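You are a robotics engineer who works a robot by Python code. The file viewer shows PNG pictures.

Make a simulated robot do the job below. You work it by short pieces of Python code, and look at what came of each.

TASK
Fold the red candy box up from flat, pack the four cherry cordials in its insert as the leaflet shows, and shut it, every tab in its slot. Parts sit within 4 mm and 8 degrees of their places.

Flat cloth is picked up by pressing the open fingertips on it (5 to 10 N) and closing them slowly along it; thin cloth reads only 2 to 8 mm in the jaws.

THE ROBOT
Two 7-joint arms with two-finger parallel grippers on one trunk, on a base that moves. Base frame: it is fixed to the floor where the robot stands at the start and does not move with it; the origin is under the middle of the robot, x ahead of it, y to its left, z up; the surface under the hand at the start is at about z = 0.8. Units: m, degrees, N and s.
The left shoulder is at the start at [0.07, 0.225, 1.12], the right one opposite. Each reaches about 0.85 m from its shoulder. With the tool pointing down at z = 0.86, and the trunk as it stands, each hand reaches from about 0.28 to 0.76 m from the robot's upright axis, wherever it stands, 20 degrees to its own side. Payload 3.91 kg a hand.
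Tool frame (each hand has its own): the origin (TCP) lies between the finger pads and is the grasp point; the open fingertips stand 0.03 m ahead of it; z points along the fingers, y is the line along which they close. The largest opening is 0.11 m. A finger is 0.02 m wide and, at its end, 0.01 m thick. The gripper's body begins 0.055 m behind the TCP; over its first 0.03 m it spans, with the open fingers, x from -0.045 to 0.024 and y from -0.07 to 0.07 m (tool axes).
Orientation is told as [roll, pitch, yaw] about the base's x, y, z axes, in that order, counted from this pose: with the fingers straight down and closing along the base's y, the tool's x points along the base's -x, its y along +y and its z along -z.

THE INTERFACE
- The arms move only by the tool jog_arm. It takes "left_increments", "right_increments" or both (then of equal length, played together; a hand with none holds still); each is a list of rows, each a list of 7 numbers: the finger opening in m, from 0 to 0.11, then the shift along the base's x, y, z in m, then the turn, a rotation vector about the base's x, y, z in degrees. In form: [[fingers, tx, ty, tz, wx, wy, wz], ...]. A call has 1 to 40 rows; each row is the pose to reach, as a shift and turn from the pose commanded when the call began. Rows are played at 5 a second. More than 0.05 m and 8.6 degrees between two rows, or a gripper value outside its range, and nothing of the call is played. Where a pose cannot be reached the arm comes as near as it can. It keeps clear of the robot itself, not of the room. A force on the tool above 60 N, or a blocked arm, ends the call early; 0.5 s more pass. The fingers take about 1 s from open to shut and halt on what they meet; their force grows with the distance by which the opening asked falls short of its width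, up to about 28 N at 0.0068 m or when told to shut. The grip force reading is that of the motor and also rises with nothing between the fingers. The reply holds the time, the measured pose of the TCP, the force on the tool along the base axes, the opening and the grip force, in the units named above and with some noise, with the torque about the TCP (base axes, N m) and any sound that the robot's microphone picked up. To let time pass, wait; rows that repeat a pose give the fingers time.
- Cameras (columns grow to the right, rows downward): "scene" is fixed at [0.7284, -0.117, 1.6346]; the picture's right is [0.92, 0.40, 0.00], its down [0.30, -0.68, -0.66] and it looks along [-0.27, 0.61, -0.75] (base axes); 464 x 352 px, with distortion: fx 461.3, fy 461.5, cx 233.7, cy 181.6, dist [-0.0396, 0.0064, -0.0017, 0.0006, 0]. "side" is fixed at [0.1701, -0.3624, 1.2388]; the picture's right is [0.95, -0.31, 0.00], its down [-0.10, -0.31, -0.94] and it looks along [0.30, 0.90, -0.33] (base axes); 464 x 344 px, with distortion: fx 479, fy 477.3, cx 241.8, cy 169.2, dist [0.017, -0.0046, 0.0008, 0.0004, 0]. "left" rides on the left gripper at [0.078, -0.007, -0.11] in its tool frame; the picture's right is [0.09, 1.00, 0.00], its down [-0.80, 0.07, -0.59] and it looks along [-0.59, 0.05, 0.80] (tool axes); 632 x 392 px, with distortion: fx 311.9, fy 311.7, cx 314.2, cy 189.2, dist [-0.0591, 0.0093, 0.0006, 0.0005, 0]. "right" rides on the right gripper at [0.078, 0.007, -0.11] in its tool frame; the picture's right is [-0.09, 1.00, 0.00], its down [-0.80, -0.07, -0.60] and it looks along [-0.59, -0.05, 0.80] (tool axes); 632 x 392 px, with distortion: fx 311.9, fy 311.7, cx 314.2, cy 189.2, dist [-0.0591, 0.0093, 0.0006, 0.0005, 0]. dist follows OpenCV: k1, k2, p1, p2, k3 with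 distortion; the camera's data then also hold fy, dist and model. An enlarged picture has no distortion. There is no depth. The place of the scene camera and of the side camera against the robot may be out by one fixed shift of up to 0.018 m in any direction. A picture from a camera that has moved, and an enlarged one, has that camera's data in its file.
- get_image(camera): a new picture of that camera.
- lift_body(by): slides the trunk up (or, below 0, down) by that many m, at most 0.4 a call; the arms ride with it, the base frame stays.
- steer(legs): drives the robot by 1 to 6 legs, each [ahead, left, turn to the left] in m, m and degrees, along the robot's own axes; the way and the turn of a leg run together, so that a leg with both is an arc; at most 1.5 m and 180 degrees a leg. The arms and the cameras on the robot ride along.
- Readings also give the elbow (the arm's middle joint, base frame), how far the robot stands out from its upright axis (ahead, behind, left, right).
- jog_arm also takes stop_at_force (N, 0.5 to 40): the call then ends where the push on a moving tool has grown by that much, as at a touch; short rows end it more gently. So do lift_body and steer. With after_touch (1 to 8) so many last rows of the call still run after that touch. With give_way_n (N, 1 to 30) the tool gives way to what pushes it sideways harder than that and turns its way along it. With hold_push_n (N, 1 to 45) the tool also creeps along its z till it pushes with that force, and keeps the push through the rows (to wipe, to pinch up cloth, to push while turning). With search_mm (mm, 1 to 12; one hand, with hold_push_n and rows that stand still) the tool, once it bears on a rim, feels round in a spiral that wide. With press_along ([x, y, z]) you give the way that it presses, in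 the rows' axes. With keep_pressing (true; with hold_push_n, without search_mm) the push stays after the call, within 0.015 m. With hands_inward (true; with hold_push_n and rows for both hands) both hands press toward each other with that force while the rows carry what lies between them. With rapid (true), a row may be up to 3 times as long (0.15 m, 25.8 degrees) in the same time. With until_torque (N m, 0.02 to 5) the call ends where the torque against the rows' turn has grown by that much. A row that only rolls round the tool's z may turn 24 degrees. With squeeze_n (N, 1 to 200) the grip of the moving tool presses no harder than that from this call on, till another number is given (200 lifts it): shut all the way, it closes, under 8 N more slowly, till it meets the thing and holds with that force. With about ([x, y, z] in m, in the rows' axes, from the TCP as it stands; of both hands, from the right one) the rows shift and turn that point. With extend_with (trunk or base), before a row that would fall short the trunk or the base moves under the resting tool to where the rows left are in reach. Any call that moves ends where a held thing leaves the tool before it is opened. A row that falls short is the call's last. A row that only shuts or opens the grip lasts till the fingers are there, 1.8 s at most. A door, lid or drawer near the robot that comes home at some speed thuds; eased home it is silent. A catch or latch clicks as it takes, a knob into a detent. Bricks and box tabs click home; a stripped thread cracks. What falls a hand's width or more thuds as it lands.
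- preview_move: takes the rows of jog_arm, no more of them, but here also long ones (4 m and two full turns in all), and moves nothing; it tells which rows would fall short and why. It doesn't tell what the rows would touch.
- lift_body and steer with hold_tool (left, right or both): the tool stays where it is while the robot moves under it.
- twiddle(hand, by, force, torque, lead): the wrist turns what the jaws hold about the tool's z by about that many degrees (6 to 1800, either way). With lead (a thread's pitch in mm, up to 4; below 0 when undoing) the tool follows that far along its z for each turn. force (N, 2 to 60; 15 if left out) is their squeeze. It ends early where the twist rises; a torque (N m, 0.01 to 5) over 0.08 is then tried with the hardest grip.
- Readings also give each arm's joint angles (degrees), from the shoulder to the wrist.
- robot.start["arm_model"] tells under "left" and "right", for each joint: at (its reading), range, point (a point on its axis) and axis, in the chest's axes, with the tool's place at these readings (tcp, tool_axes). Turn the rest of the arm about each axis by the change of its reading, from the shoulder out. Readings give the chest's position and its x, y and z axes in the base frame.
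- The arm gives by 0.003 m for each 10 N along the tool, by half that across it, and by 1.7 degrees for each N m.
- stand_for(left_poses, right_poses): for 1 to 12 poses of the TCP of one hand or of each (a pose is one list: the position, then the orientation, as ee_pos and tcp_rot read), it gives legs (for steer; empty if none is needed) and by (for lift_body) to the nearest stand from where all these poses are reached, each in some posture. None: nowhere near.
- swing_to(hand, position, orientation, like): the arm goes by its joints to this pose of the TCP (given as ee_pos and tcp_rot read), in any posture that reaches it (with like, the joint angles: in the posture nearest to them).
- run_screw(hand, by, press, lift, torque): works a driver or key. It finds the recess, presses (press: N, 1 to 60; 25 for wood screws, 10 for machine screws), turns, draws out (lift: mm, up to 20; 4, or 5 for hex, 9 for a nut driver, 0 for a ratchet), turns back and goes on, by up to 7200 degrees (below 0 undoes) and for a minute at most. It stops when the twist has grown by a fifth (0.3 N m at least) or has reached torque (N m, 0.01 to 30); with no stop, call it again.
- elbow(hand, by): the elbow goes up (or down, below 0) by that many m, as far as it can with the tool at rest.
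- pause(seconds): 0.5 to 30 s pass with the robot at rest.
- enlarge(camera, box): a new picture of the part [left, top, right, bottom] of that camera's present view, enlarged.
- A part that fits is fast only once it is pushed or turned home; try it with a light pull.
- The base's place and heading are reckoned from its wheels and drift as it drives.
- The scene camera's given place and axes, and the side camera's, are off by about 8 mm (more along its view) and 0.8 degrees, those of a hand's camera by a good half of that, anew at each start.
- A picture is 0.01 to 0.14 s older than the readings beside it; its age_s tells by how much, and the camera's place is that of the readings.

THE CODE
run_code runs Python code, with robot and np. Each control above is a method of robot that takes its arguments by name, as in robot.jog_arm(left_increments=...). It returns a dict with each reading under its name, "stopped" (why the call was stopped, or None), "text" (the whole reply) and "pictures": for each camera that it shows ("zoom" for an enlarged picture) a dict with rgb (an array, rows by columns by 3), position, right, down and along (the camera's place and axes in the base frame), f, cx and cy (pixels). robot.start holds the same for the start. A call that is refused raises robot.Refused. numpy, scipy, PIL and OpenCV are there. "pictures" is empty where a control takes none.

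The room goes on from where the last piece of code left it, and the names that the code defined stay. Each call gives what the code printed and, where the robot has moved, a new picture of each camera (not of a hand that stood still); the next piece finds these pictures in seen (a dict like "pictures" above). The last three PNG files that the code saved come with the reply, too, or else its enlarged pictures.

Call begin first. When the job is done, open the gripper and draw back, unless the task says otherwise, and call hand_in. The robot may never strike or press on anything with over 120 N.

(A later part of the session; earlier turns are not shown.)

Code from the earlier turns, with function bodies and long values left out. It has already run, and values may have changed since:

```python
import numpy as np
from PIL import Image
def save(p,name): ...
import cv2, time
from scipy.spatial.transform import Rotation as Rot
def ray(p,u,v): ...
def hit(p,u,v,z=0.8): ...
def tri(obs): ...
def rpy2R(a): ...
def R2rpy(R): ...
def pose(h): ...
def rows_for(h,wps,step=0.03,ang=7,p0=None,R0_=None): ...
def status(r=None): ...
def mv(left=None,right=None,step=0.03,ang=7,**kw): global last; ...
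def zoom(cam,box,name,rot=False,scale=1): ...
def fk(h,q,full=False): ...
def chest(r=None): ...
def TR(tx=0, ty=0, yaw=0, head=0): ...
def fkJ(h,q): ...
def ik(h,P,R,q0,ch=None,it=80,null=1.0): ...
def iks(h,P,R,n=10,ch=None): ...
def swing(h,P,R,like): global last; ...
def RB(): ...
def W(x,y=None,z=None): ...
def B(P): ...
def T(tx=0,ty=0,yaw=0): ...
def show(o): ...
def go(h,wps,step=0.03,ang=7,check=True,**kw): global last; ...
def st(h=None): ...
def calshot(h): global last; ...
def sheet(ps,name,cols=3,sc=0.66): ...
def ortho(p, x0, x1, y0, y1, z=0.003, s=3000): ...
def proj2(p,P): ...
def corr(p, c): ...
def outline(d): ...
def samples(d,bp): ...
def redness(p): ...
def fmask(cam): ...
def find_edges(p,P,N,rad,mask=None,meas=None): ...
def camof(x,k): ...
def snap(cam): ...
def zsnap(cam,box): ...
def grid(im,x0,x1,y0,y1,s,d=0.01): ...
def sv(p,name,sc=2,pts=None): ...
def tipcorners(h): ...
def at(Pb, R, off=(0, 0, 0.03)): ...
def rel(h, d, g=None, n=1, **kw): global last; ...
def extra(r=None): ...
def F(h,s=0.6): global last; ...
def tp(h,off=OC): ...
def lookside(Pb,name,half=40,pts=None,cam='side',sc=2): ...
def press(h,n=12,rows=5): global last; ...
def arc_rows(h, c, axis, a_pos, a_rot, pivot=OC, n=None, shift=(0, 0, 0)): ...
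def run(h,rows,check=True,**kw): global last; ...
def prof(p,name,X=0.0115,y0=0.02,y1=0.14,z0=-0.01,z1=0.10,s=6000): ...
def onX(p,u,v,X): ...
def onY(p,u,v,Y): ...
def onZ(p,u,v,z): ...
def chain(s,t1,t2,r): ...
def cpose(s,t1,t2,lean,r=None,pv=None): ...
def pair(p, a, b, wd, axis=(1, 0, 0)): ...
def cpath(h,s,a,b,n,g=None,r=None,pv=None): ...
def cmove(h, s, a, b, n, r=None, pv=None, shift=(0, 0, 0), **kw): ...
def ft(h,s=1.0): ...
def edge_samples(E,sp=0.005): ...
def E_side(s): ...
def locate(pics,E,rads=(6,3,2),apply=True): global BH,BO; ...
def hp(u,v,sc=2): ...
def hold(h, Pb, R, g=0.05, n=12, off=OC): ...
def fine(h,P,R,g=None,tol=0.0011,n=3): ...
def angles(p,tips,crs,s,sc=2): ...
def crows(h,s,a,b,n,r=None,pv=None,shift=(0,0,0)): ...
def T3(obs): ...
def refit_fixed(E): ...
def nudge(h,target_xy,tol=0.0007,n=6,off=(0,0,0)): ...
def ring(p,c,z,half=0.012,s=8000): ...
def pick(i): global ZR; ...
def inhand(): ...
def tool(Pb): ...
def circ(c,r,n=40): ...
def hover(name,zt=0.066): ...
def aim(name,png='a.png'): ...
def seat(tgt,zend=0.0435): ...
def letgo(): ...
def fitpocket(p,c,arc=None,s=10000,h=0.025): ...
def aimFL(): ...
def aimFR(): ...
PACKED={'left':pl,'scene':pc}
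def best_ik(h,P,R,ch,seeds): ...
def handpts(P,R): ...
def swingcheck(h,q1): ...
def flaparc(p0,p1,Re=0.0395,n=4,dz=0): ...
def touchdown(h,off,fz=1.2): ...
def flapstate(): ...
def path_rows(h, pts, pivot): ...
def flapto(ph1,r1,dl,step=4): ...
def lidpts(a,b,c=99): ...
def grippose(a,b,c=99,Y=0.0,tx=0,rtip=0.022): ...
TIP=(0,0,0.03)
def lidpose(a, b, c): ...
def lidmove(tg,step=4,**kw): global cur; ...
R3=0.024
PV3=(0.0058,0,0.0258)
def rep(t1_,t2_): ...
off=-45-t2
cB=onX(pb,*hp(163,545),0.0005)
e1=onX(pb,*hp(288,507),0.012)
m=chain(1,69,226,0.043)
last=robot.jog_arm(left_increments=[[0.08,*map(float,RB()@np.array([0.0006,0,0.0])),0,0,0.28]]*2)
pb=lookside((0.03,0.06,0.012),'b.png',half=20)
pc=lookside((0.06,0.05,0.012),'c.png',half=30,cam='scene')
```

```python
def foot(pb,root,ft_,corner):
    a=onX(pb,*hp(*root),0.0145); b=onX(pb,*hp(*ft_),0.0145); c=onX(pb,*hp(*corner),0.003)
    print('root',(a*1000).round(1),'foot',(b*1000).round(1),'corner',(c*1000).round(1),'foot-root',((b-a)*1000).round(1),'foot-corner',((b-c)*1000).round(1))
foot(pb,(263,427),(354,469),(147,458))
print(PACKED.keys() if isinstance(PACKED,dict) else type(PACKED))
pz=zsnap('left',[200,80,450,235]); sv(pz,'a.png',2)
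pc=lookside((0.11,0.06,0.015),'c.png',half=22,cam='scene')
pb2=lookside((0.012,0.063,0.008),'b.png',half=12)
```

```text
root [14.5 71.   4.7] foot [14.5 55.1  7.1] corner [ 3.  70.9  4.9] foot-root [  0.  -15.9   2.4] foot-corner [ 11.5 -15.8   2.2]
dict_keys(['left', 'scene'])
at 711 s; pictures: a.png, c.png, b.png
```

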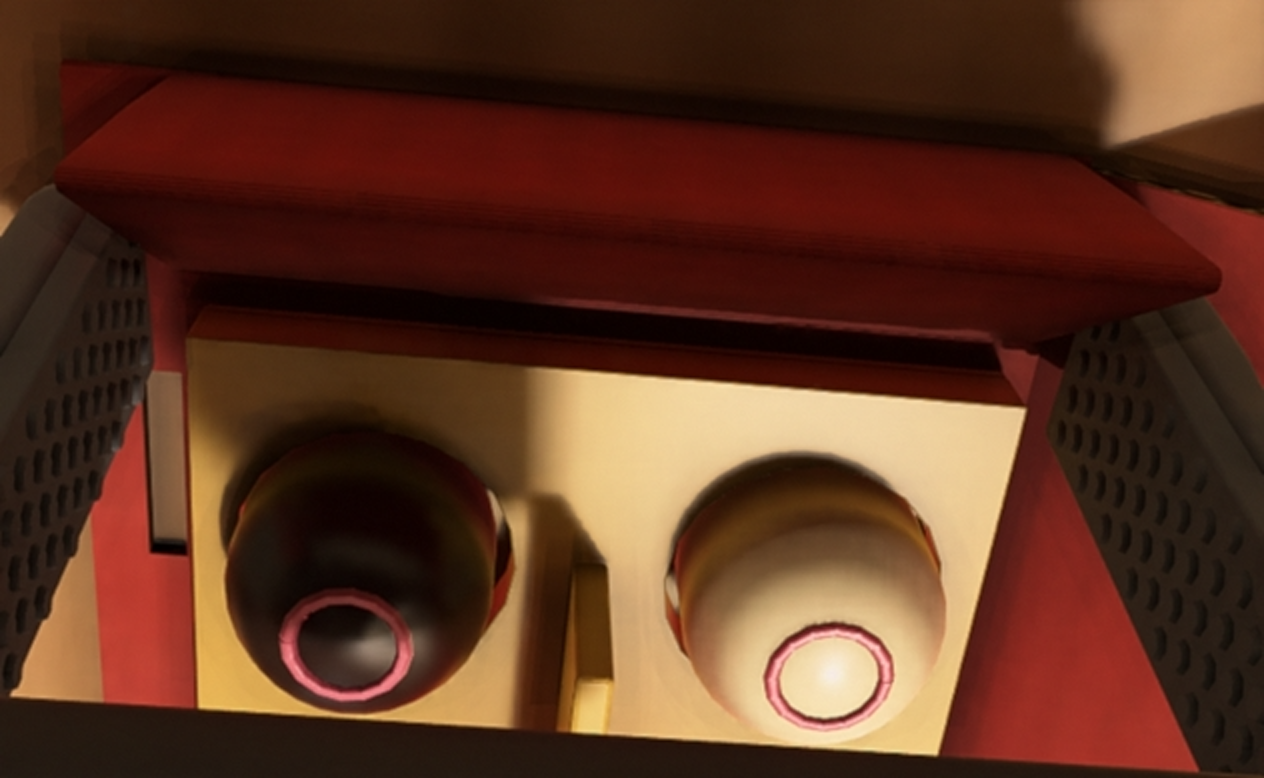

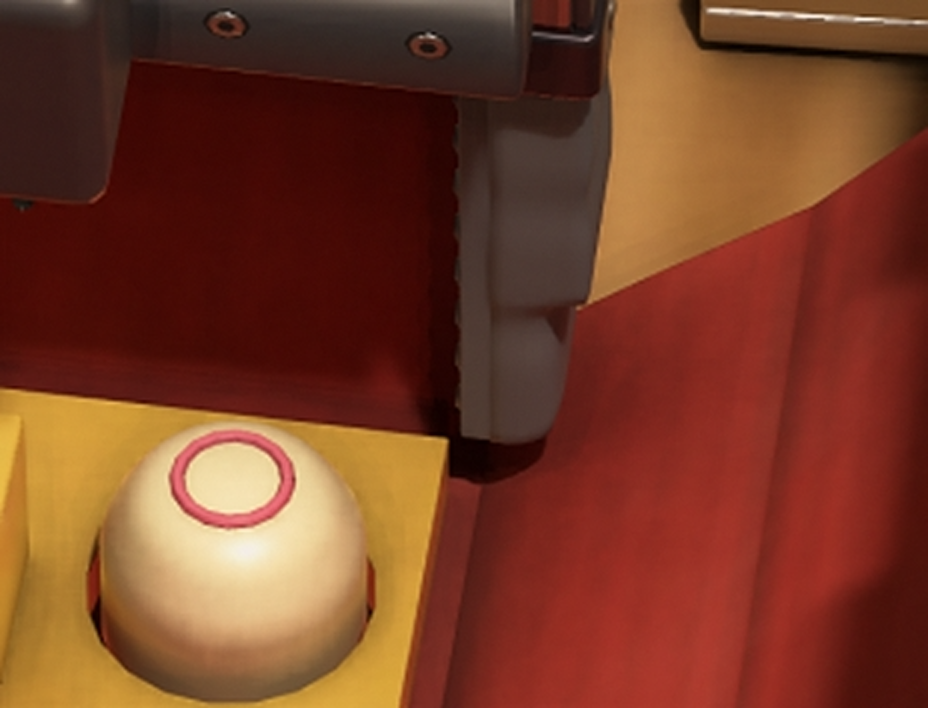

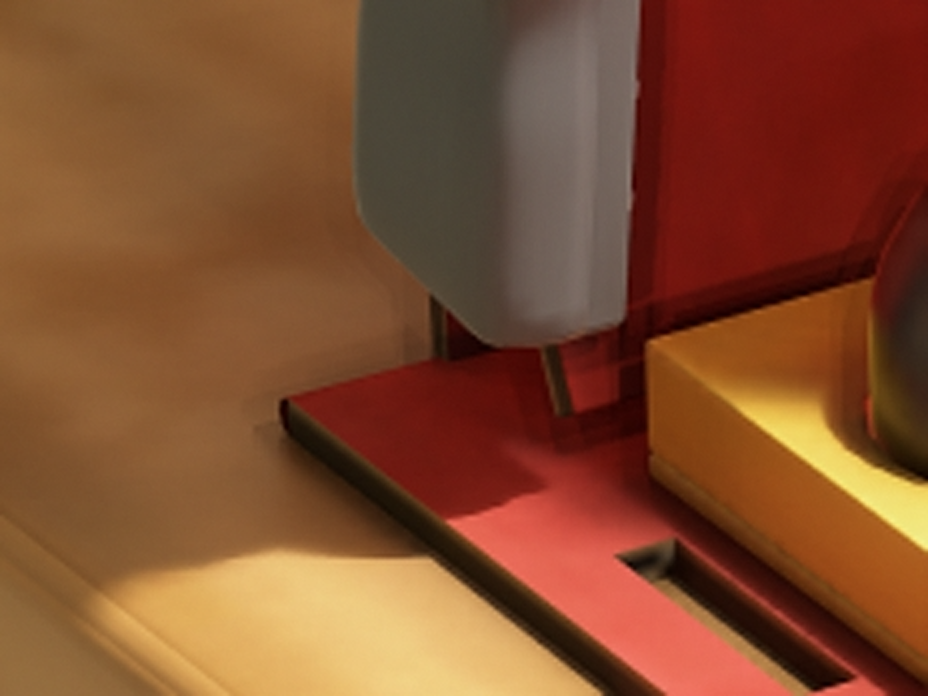

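```python
print('ridge',pair(pz,hp(57,180),hp(1221,277),0.0945),'base FL',(onZ(pz,*hp(62,66),0.003)*1000).round(1))
print('insert FL top',(onZ(pz,*hp(188,337),0.013)*1000).round(1),'BL top',(onZ(pz,*hp(1026,406),0.013)*1000).round(1))
def bright(p,name,g=0.45,sc=2):
    im=np.asarray(p['rgb']).astype(np.float32)/255; im=(im**g*255).astype(np.uint8)
    Image.fromarray(cv2.resize(im,None,fx=sc,fy=sc,interpolation=cv2.INTER_CUBIC)).save(name)
pz3=zsnap('left',[265,105,375,173]); bright(pz3,'a.png')
bright(pz,'b.png')
```

```text
ridge (array([14.4052, 78.0063, 43.3904]), array([108.8968,  77.1523,  43.6537])) base FL [ 3.5 77.6  3. ]
insert FL top [17.2 53.  13. ] BL top [106.5  51.8  13. ]
at 711 s; pictures: a.png, b.png
```

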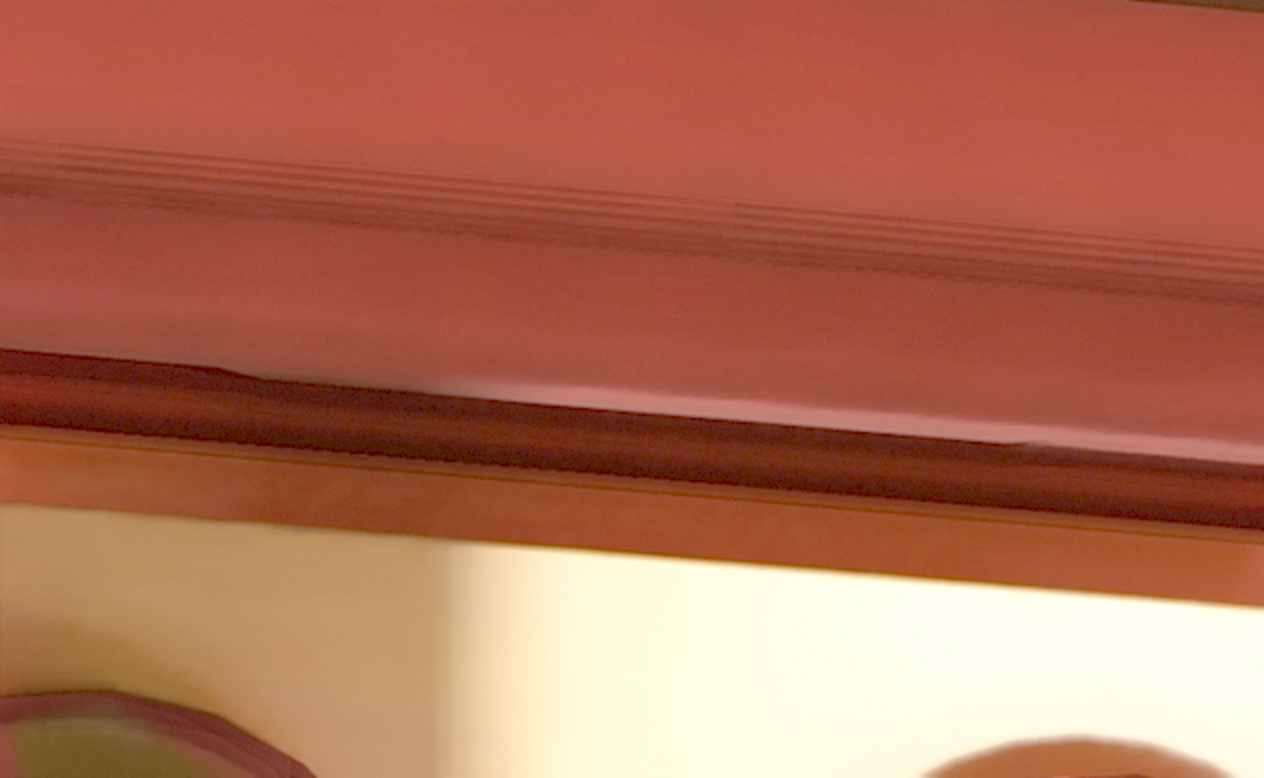

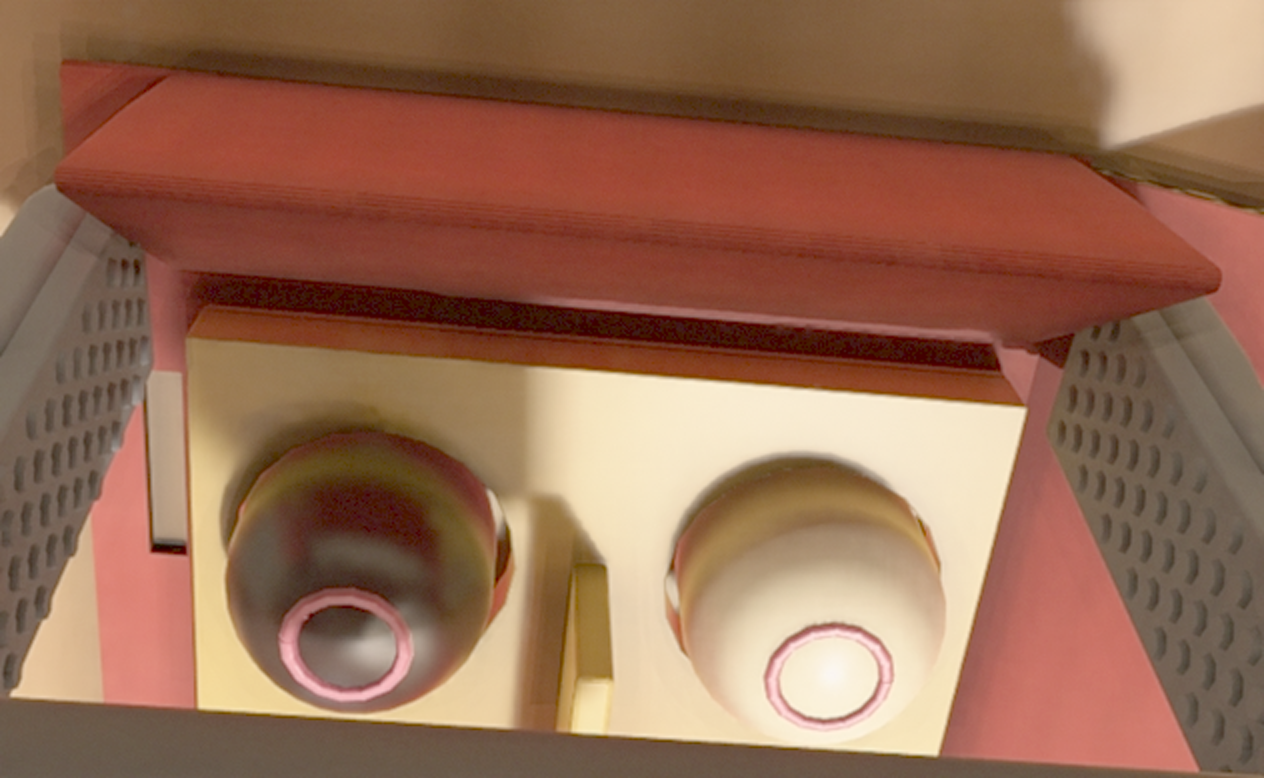

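```python
l=249+off
cmove('left',1,(90,249,l),(90,249,l+5),4,R3,PV3,shift=(0.0005,0,0.0006)); rep(90,249)
pb=lookside((0.03,0.06,0.012),'a.png',half=20)
for i in range(4):
    rel('left',(0,0,-0.0008)); extra(); heard='click' in last['text']; rep(90,249)
    if heard or (np.array(last['left_ft_force'])[2]>11): break
pb=lookside((0.03,0.06,0.012),'b.png',half=20)
pz=zsnap('left',[200,80,450,235]); bright(pz,'c.png',0.6)
```

```text
left F [-2.8  2.6  3.5] T [-0.04 -0.1  -0.06]
pivot [61.8 66.1 20.8] model [58.5 65.9 21.1] holder [ 0.5 -2.5 11.2] [ 46.4 -76.2  38.4] w 0.0929
left F [-2.7  2.8  4.2] T [ 0.   -0.06 -0.15]
pivot [61.8 66.1 20.8] model [58.5 65.9 21.1] holder [ 0.8 -2.6 11.9] [ 46.4 -76.2  38.4] w 0.0929
left F [-3.2  2.5  7.9] T [-0.03 -0.07 -0.04]
pivot [61.8 66.2 20.7] model [58.5 65.9 21.1] holder [ 1.3 -1.9 11.6] [ 46.4 -77.2  38.9] w 0.0929
left F [-2.2  3.   6.9] T [ 0.01 -0.08 -0.12]
pivot [61.8 66.2 20.7] model [58.5 65.9 21.1] holder [ 1.  -2.3 11.8] [ 46.4 -77.2  38.9] w 0.0929
left F [-2.7  3.3  9.5] T [ 0.06 -0.06 -0.11]
pivot [61.8 66.1 20.8] model [58.5 65.9 21.1] holder [ 1.4 -2.1 12.1] [ 46.4 -77.2  38.9] w 0.0929
at 717 s; pictures: scene, left, side, a.png, b.png, c.png
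```

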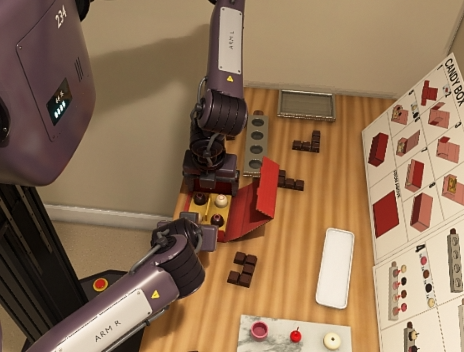

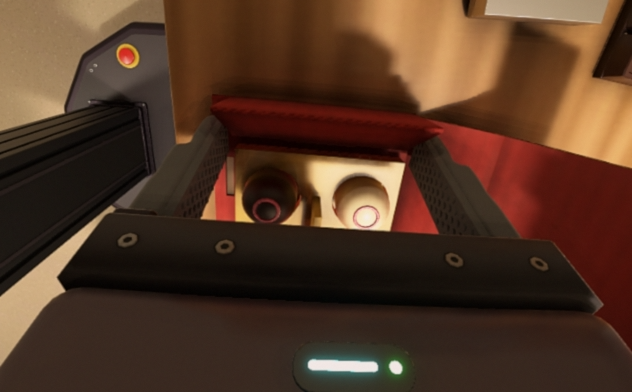

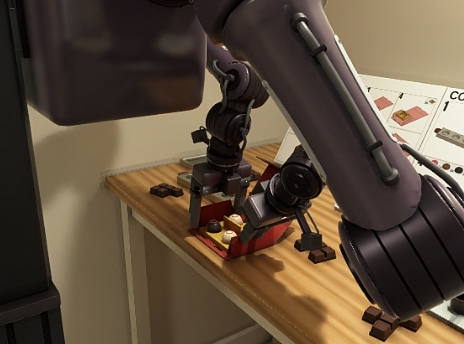

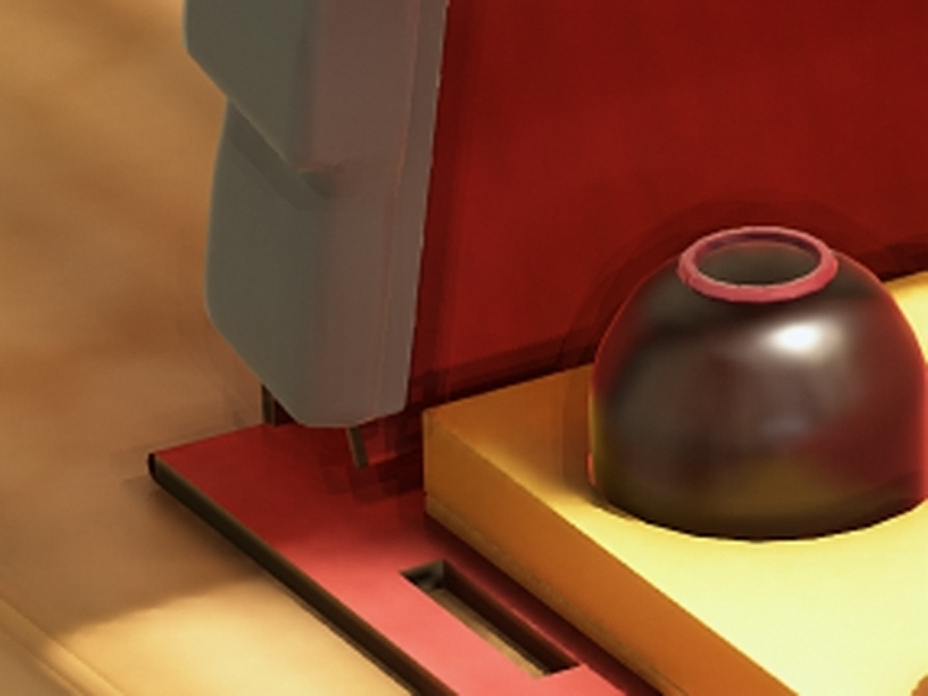

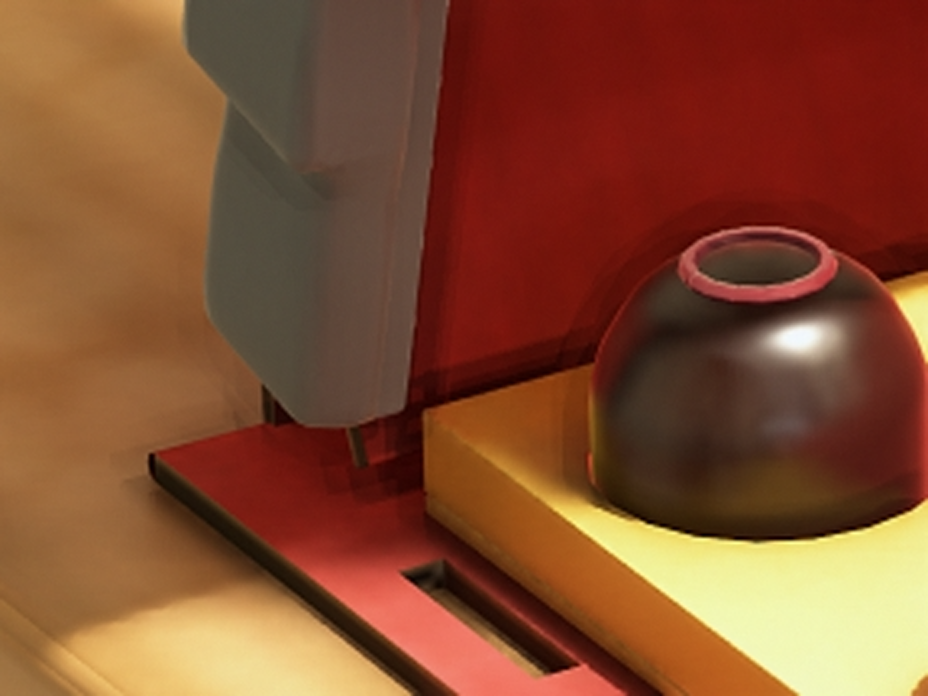

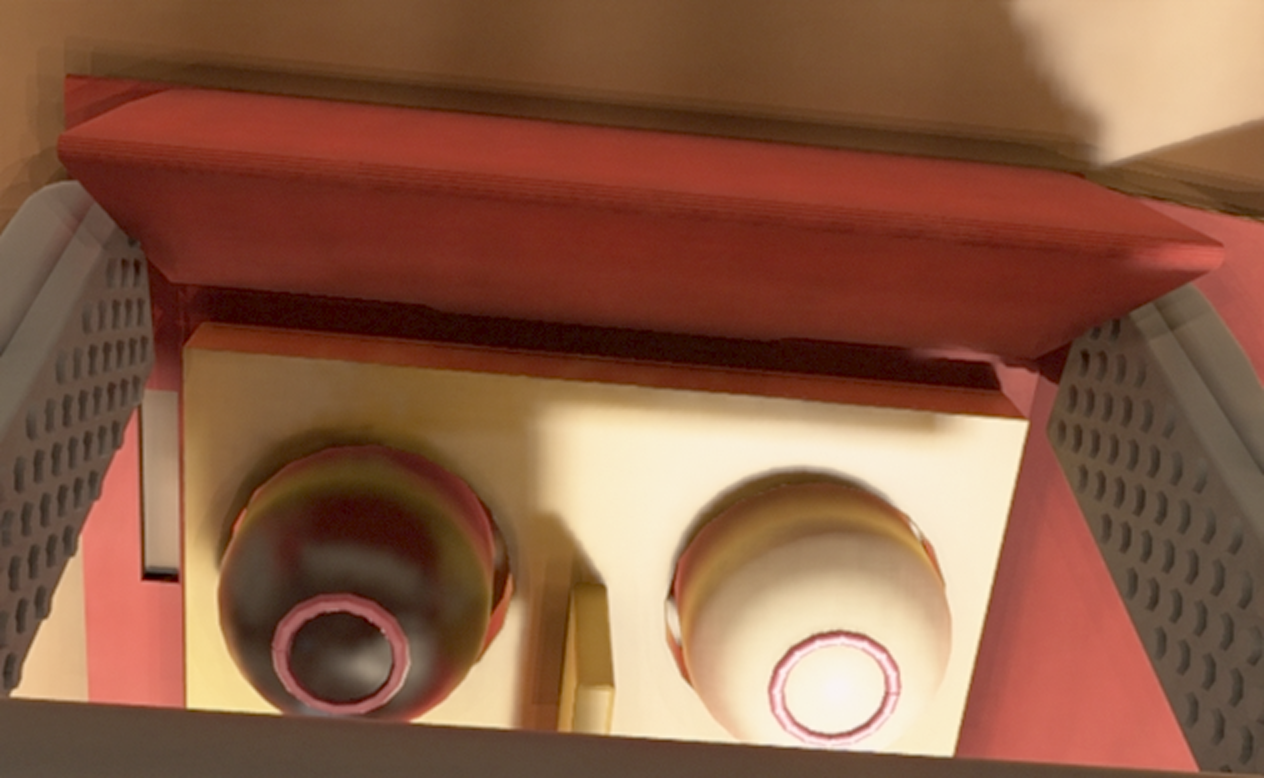

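```python
a=onZ(pz,*hp(66,75),0.003); b=onZ(pz,*hp(440,312),0.003); c=onZ(pz,*hp(750,342),0.003); print('base FL',(a*1000).round(1),'tab edge',(b*1000).round(1),(c*1000).round(1))
# re-seat the holder while the left hand still presses the box down
rel('right',(0,-0.002,0.011),n=4); print('holder',(tp('right',TIP)*1000).round(1),F('right',0.5).round(1))
pr=snap('right'); print('right ridge',pair(pr,hp(776,289),hp(387,313),0.0945))
sv(pr,'a.png',2)
pb=lookside((0.06,-0.06,0.04),'b.png',half=35)
```

```text
base FL [ 3.9 78.5  3. ] tab edge [43.1 56.4  3. ] [77.4 55.4  3. ]
holder [ 45.5 -80.2  44.4] [ 0.2 -0.1 -0.2]
right ridge (array([  9.055 , -75.7149,  46.994 ]), array([103.5537, -75.8437,  46.6601]))
at 720 s; pictures: scene, right, side, a.png, b.png
```

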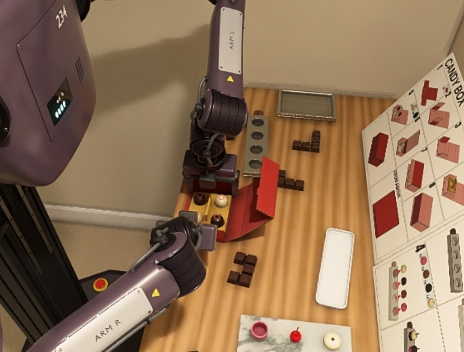

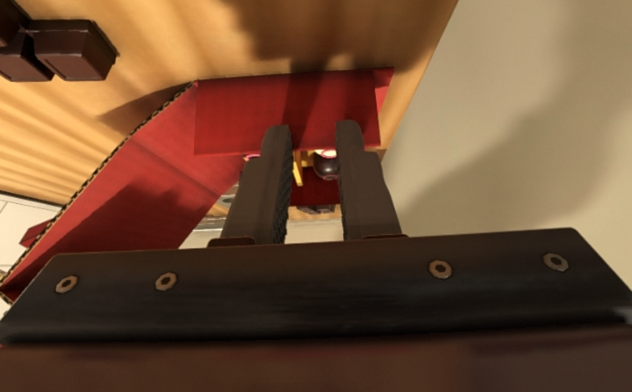

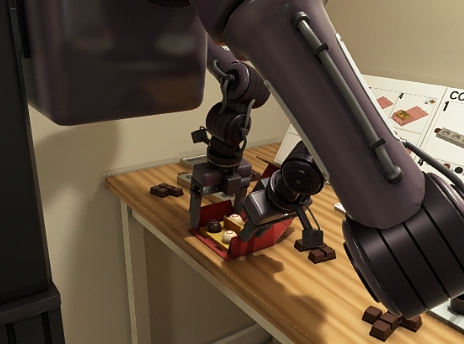

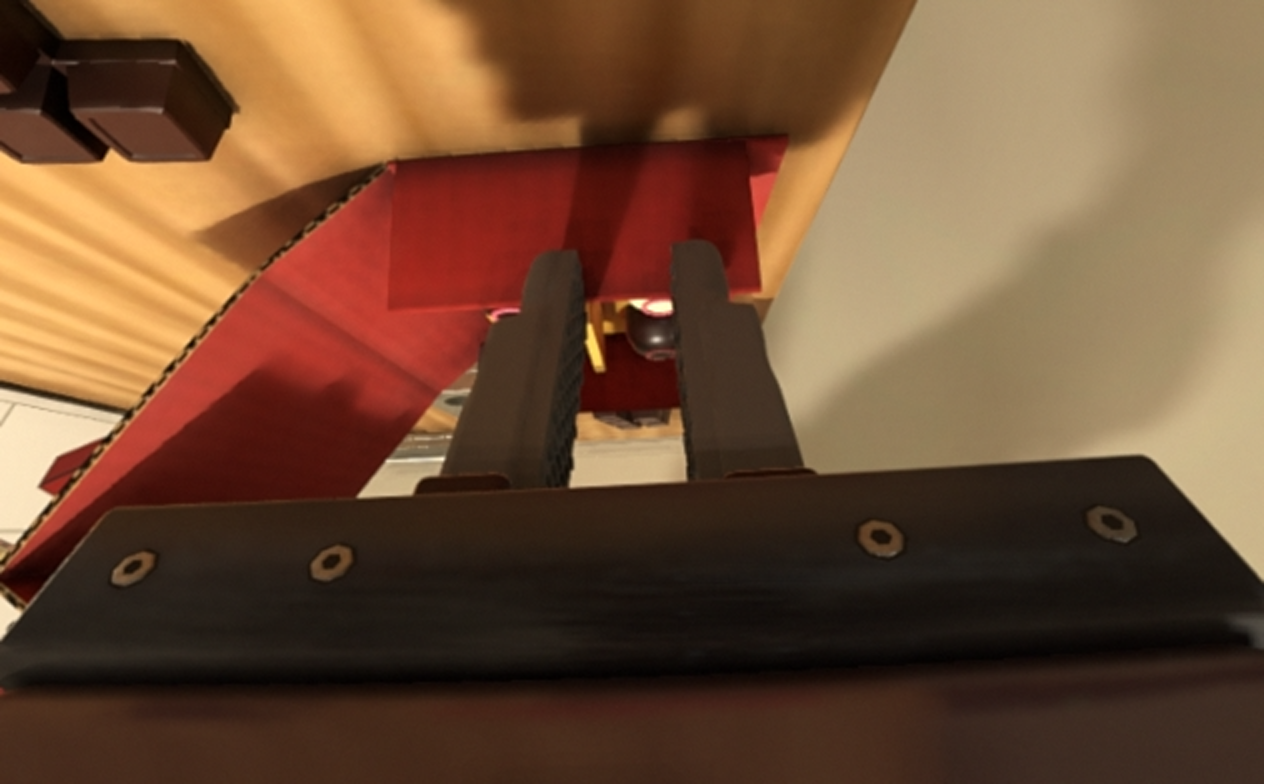

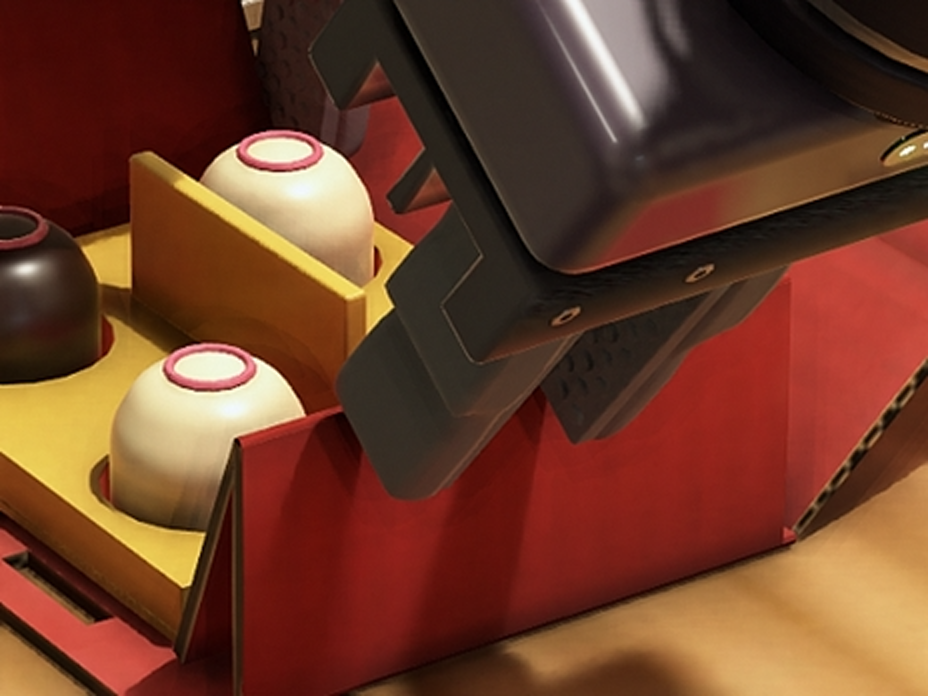

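```python
a,b=pair(pr,hp(760,292),hp(388,309),0.0945); print('right ridge',a,b)
yr=(a[1]+b[1])/2000
t=tp('right',TIP); rel('right',(0,0,0.006),n=2); nudge('right',(0.048,yr+0.001),off=TIP,n=5)
for i in range(10):
    rel('right',(0,0,-0.0012)); f=F('right',0.5)
    if f[2]>3: break
last=robot.jog_arm(right_increments=[[0.02,0,0,0,0,0,0]]*5,hold_push_n=9,keep_pressing=True,press_along=[0,0,-1]); extra(); ft('right',0.6); print((tp('right',TIP)*1000).round(1))
ft('left',0.6)
rel('left',(0,0,0.003),n=2); ft('left',0.6)
def lrot(dY,dz,dl,n,**kw):
    # shift the pivot and roll the hand about it (dl>0: body leans further right)
    P,R=pose('left'); pv=np.array(PV3); ax=RB()@np.array([1.,0,0]); rows=[]
    for i in range(1,n+1):
        s=i/n; Ri=Rot.from_rotvec(ax*np.radians(dl*s)).as_matrix()@R
        rows.append([0.08,*map(float,RB()@np.array([0,dY*s,dz*s])+R@pv-Ri@pv),*map(float,ax*dl*s)])
    run('left',rows,**kw)
print((Rot.from_rotvec(RB()@np.array([1.,0,0])*np.radians(5)).as_matrix()@T(10,0,-90)-T(15,0,-90)).round(3).max())
lrot(0.009,0.0005,-17,6); rep(74,232); st('left')
pz=zsnap('left',[200,80,450,235]); bright(pz,'a.png',0.6)
pb=lookside((0.03,0.06,0.012),'b.png',half=20)
pc=lookside((0.06,0.05,0.012),'c.png',half=30,cam='scene')
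```

```text
right ridge [ 11.6412 -69.0813  44.9791] [106.104  -69.7554  43.2297]
nudged 4 [ 49.1 -70.6  50.1]
right F [-0.5 -1.5 10.1] T [ 0.13 -0.12  0.  ]
[ 48.3 -71.4  45.9]
left F [-2.4  1.9  9.9] T [ 0.2  -0.1  -0.01]
left F [-0.8  2.9  0.3] T [-0.02 -0.09 -0.03]
0.0
left F [-1.2  1.8  4.9] T [ 0.02  0.   -0.13]
pivot [62.  74.4 21.4] model [58.5 71.3 23. ] holder [ 0.3 -1.8  8.5] [ 48.4 -71.4  45.9] w 0.0929
left B [62.3 70.7 47.6] tip [61.9 68.3 17.7] rpy [ -0.6  -4.5 -90.5] F [-1.2  1.8  4.9] w 0.0929 g 27.2 q [79, 53, -119, 119, -55, -21, 59]
at 735 s; pictures: scene, right, left, side, a.png, b.png, c.png
```

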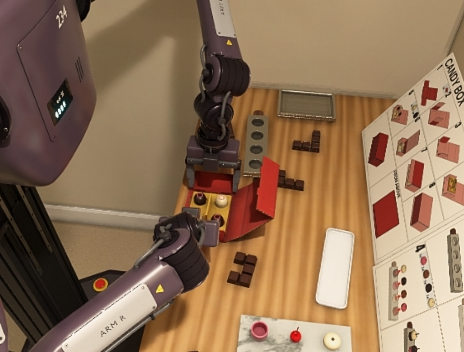

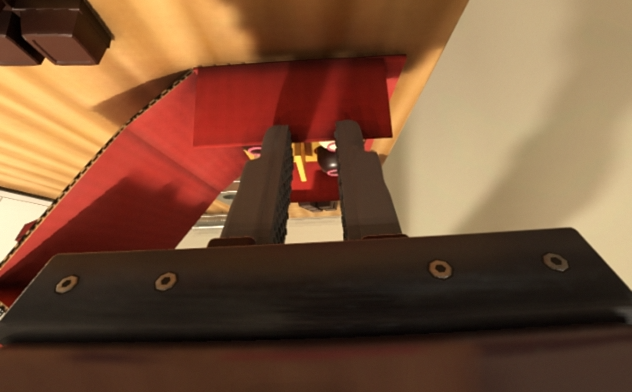

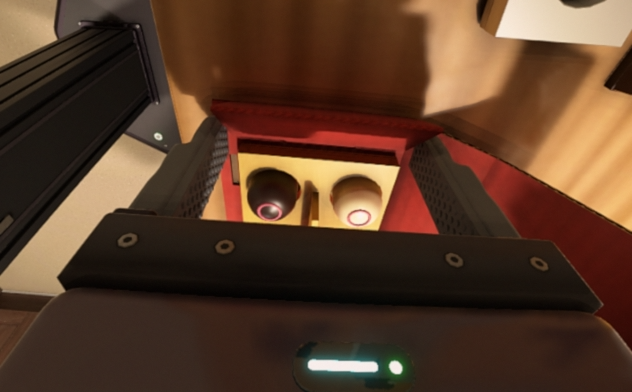

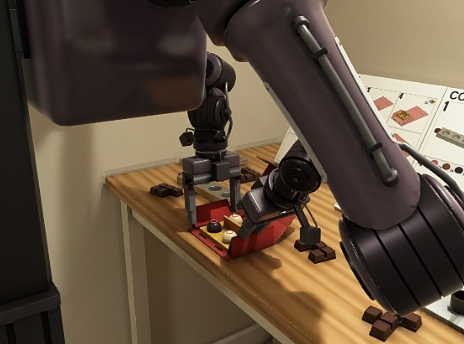

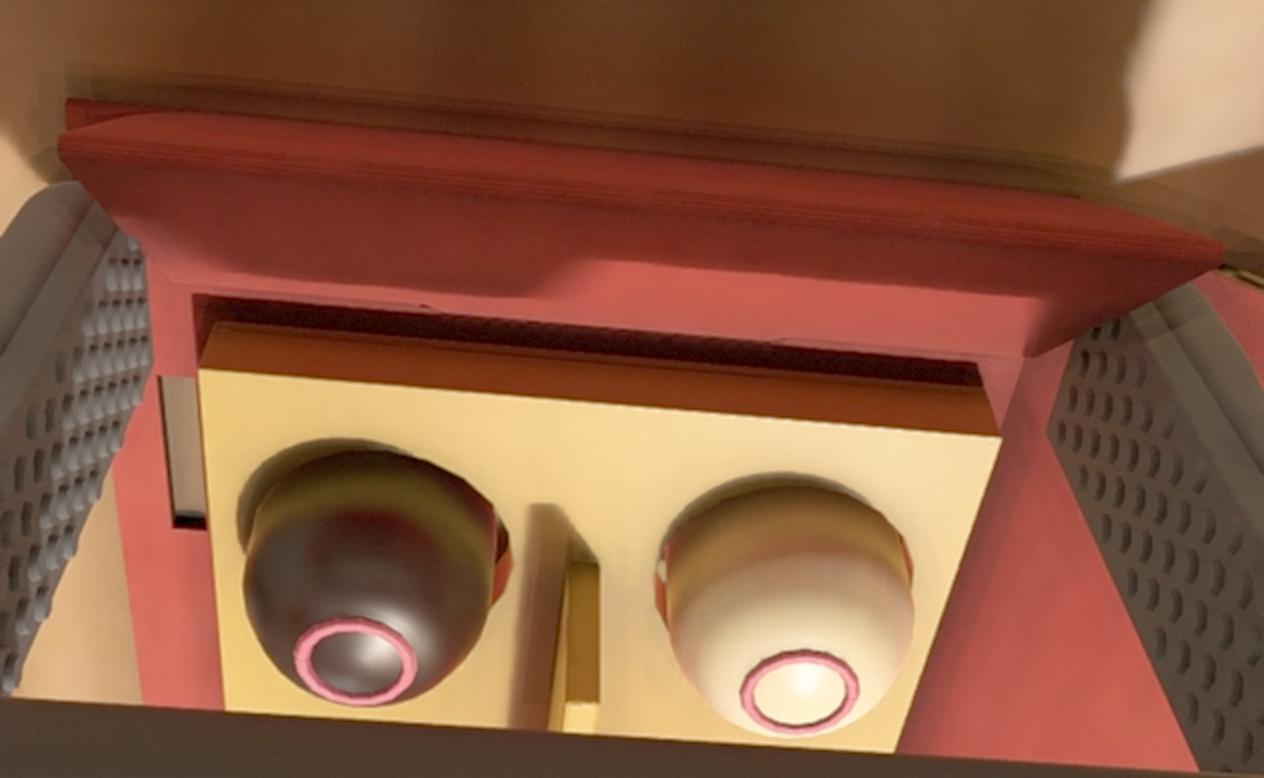

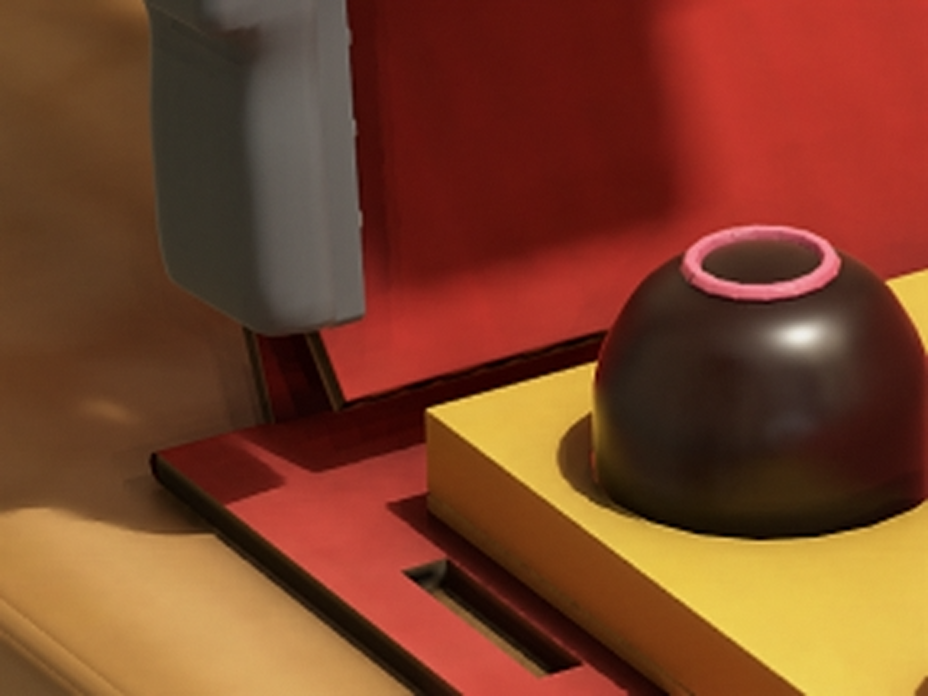

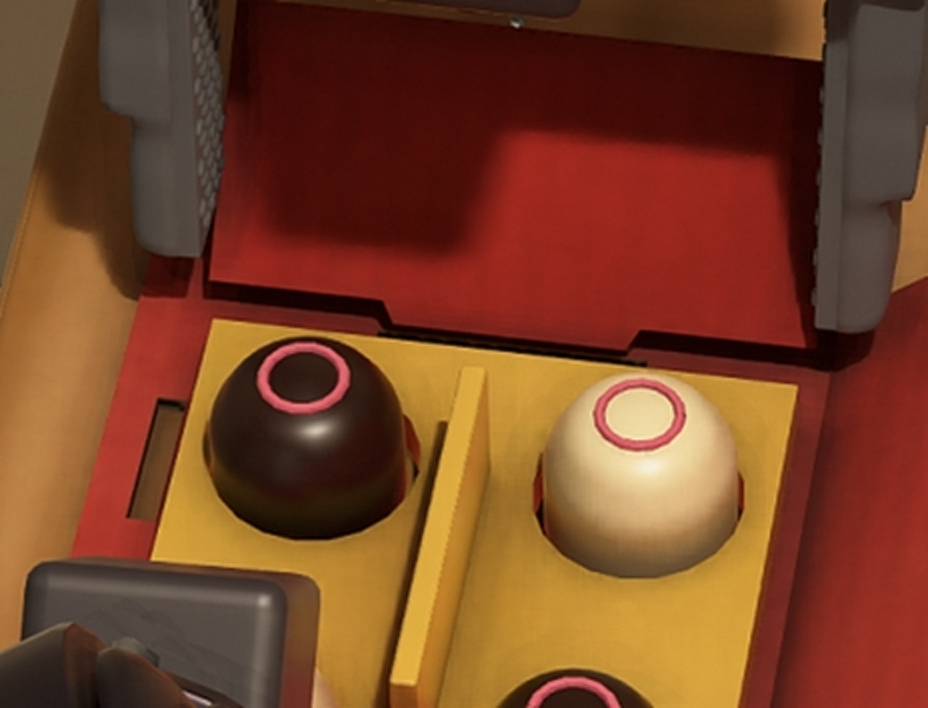

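```python
foot(pb,(266,423),(338,408),(155,455))
bFL=onZ(pz,*hp(67,100),0.003); print('base FL',(bFL*1000).round(1),'root outer',(onZ(pz,*hp(160,112),0.003)*1000).round(1))
ra,rb=pair(pz,hp(58,147),hp(1222,255),0.0945); print('ridge',ra,rb)
fa,fb=pair(pz,hp(166,281),hp(1030,356),0.0945); print('foot outer',fa,fb)
print('slot outer rim (scene)',(onZ(pc,*hp(380,333),0.003)*1000).round(1),(onZ(pc,*hp(645,362),0.003)*1000).round(1),'front slot far-left corner (scene)',(onZ(pc,*hp(158,399),0.003)*1000).round(1),'(hand)',(onZ(pz,*hp(158,376),0.003)*1000).round(1))
pcs=lookside((0.06,0.058,0.004),'a.png',half=20,cam='scene'); bright(pcs,'a.png',0.6)
```

```text
root [14.5 70.4  5.3] foot [14.5 57.6 11.9] corner [ 3.  69.4  5.8] foot-root [  0.  -12.8   6.6] foot-corner [ 11.5 -11.8   6.1]
base FL [ 4.8 78.3  3. ] root outer [14.3 77.8  3. ]
ridge [15.4777 91.9897 39.3235] [109.9543  90.6753  40.0202]
foot outer [14.4254 61.0252  8.5044] [108.9087  59.9629   9.1752]
slot outer rim (scene) [42.6 61.7  3. ] [83.7 61.3  3. ] front slot far-left corner (scene) [11.4 44.3  3. ] (hand) [10.7 44.5  3. ]
at 735 s; pictures: a.png
```

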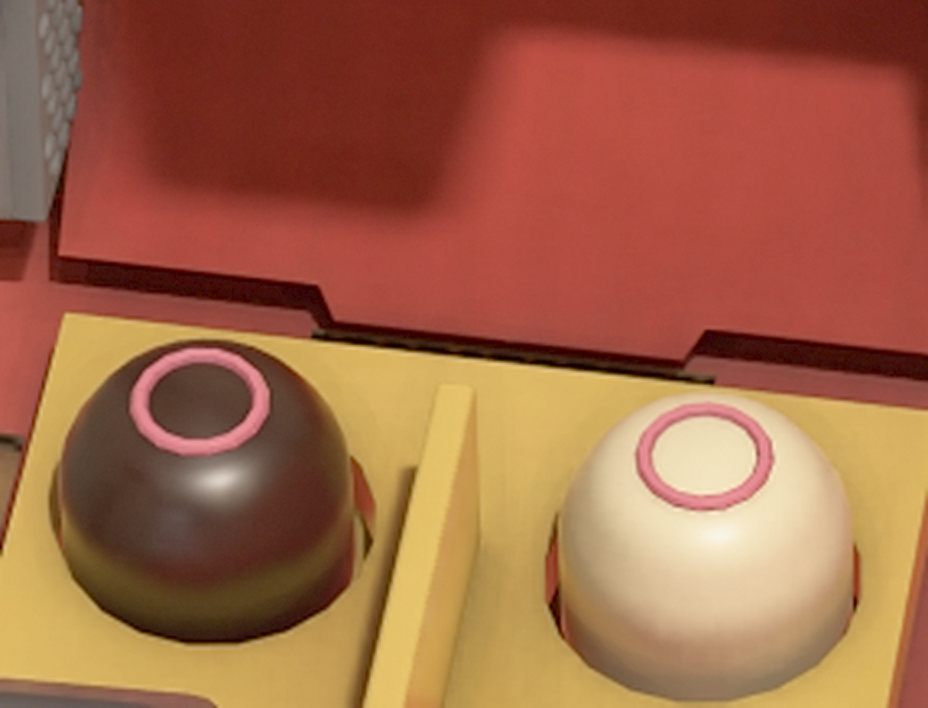

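```python
last=robot.jog_arm(left_increments=[[0.08,0,0,0,0,0,0]]*5,hold_push_n=7.5,press_along=[0,0,-1]); extra(); rep(72,230)
pb=lookside((0.03,0.06,0.012),'a.png',half=20)
lrot(-0.005,0,11,10,hold_push_n=7.5,press_along=[0,0,-1],check=False); rep(80,239)
pb=lookside((0.03,0.06,0.012),'b.png',half=20)
pcs=lookside((0.06,0.058,0.004),'c.png',half=20,cam='scene'); bright(pcs,'c.png',0.6)
```

```text
left F [-0.6  3.6  6.7] T [ 0.15  0.16 -0.08]
pivot [62.1 74.5 21.4] model [58.5 72.1 23.1] holder [-0.2 -1.8  8.1] [ 48.5 -71.5  45.8] w 0.0929
left F [-0.7  1.2  7. ] T [0.15 0.4  0.09]
pivot [61.6 69.1 21.4] model [58.5 69.4 22.3] holder [-1.  -1.7  9.9] [ 48.6 -71.6  45.7] w 0.0929
at 740 s; pictures: scene, left, side, a.png, b.png, c.png
```

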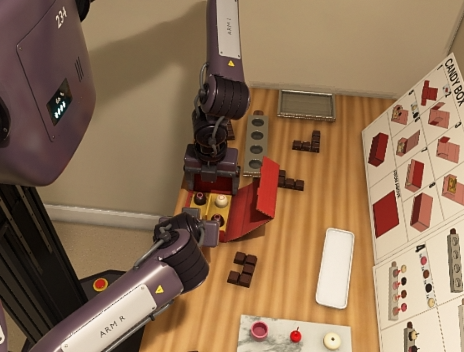

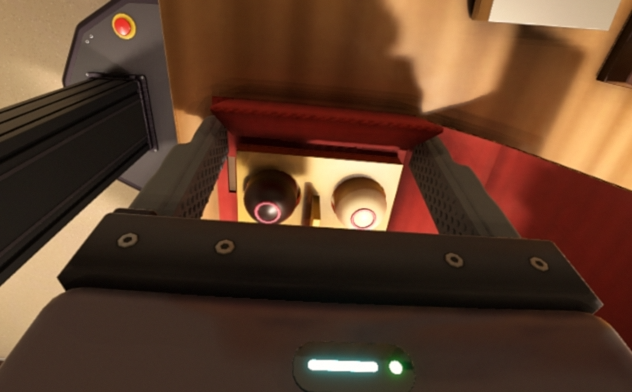

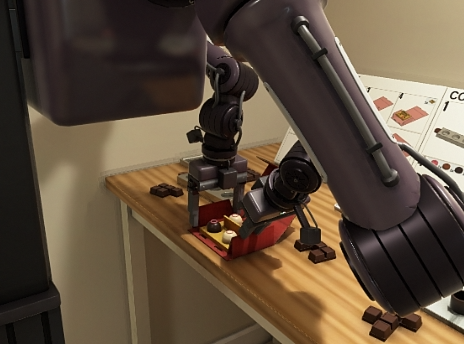

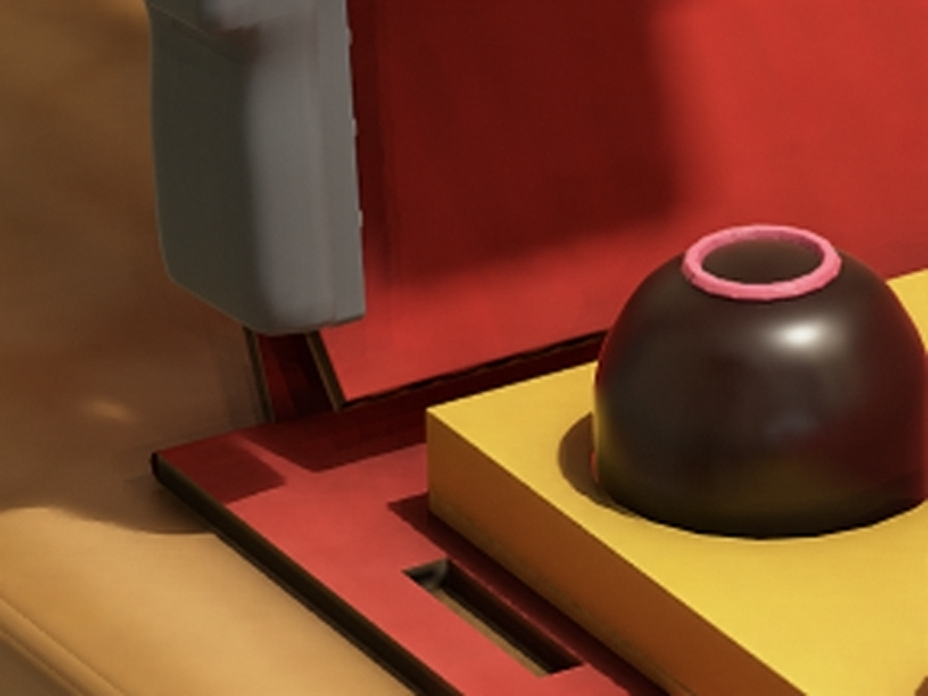

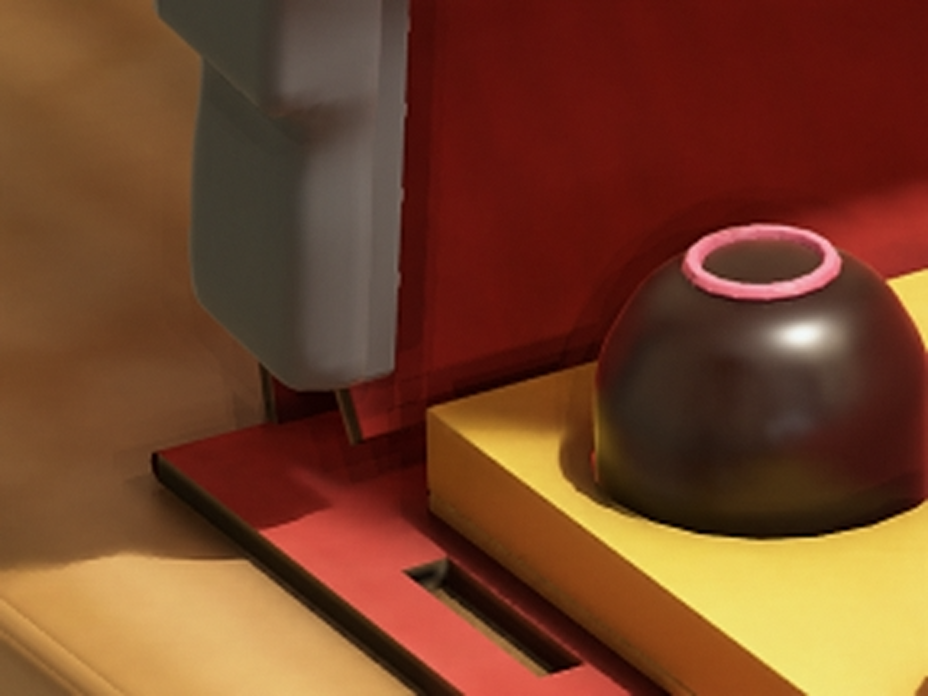

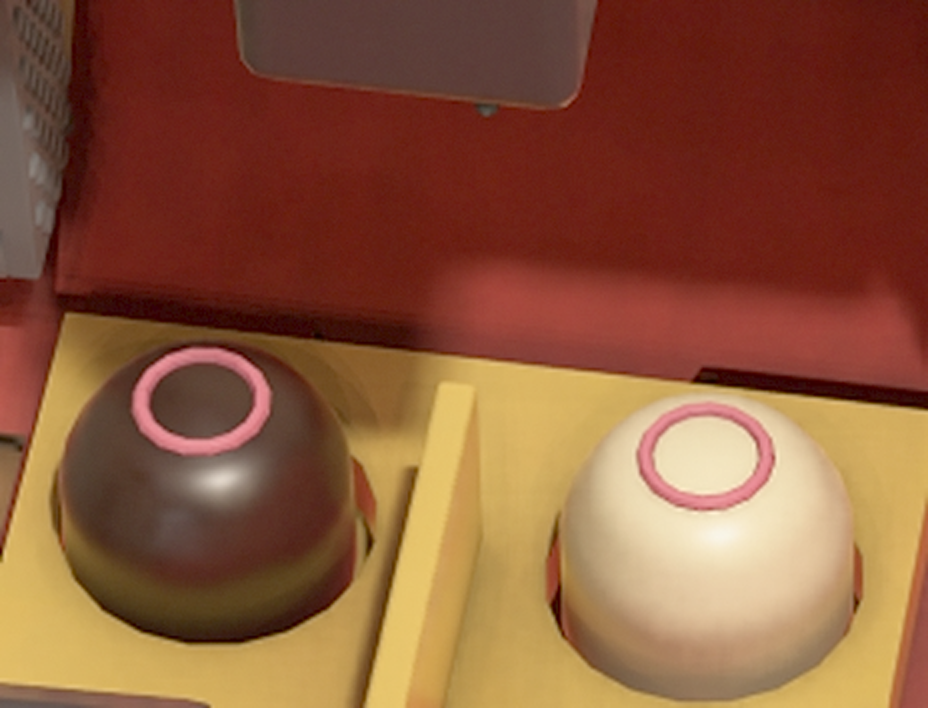

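```python
foot(pb,(269,423),(356,442),(155,455))
lrot(0.0,0.0003,4.5,5); rep(82,243)
pb=lookside((0.03,0.06,0.012),'b.png',half=20)
pz=zsnap('left',[200,80,450,235]); bright(pz,'a.png',0.5); st('left')
```

```text
root [14.5 69.9  5.5] foot [14.5 54.6  9.9] corner [ 3.  69.4  5.8] foot-root [  0.  -15.3   4.4] foot-corner [ 11.5 -14.8   4.1]
left F [-2.6  0.9  5.3] T [ 0.05 -0.32 -0.12]
pivot [62.  69.7 21.8] model [58.5 69.4 21.7] holder [-0.2 -0.   9.7] [ 48.6 -71.7  45.6] w 0.0929
left B [62.  59.2 46. ] tip [61.9 64.8 16.5] rpy [ -0.3  10.9 -90.6] F [-2.6  0.9  5.3] w 0.0929 g 27.1 q [78, 35, -118, 114, -73, -25, 80]
at 742 s; pictures: scene, left, side, b.png, a.png
```

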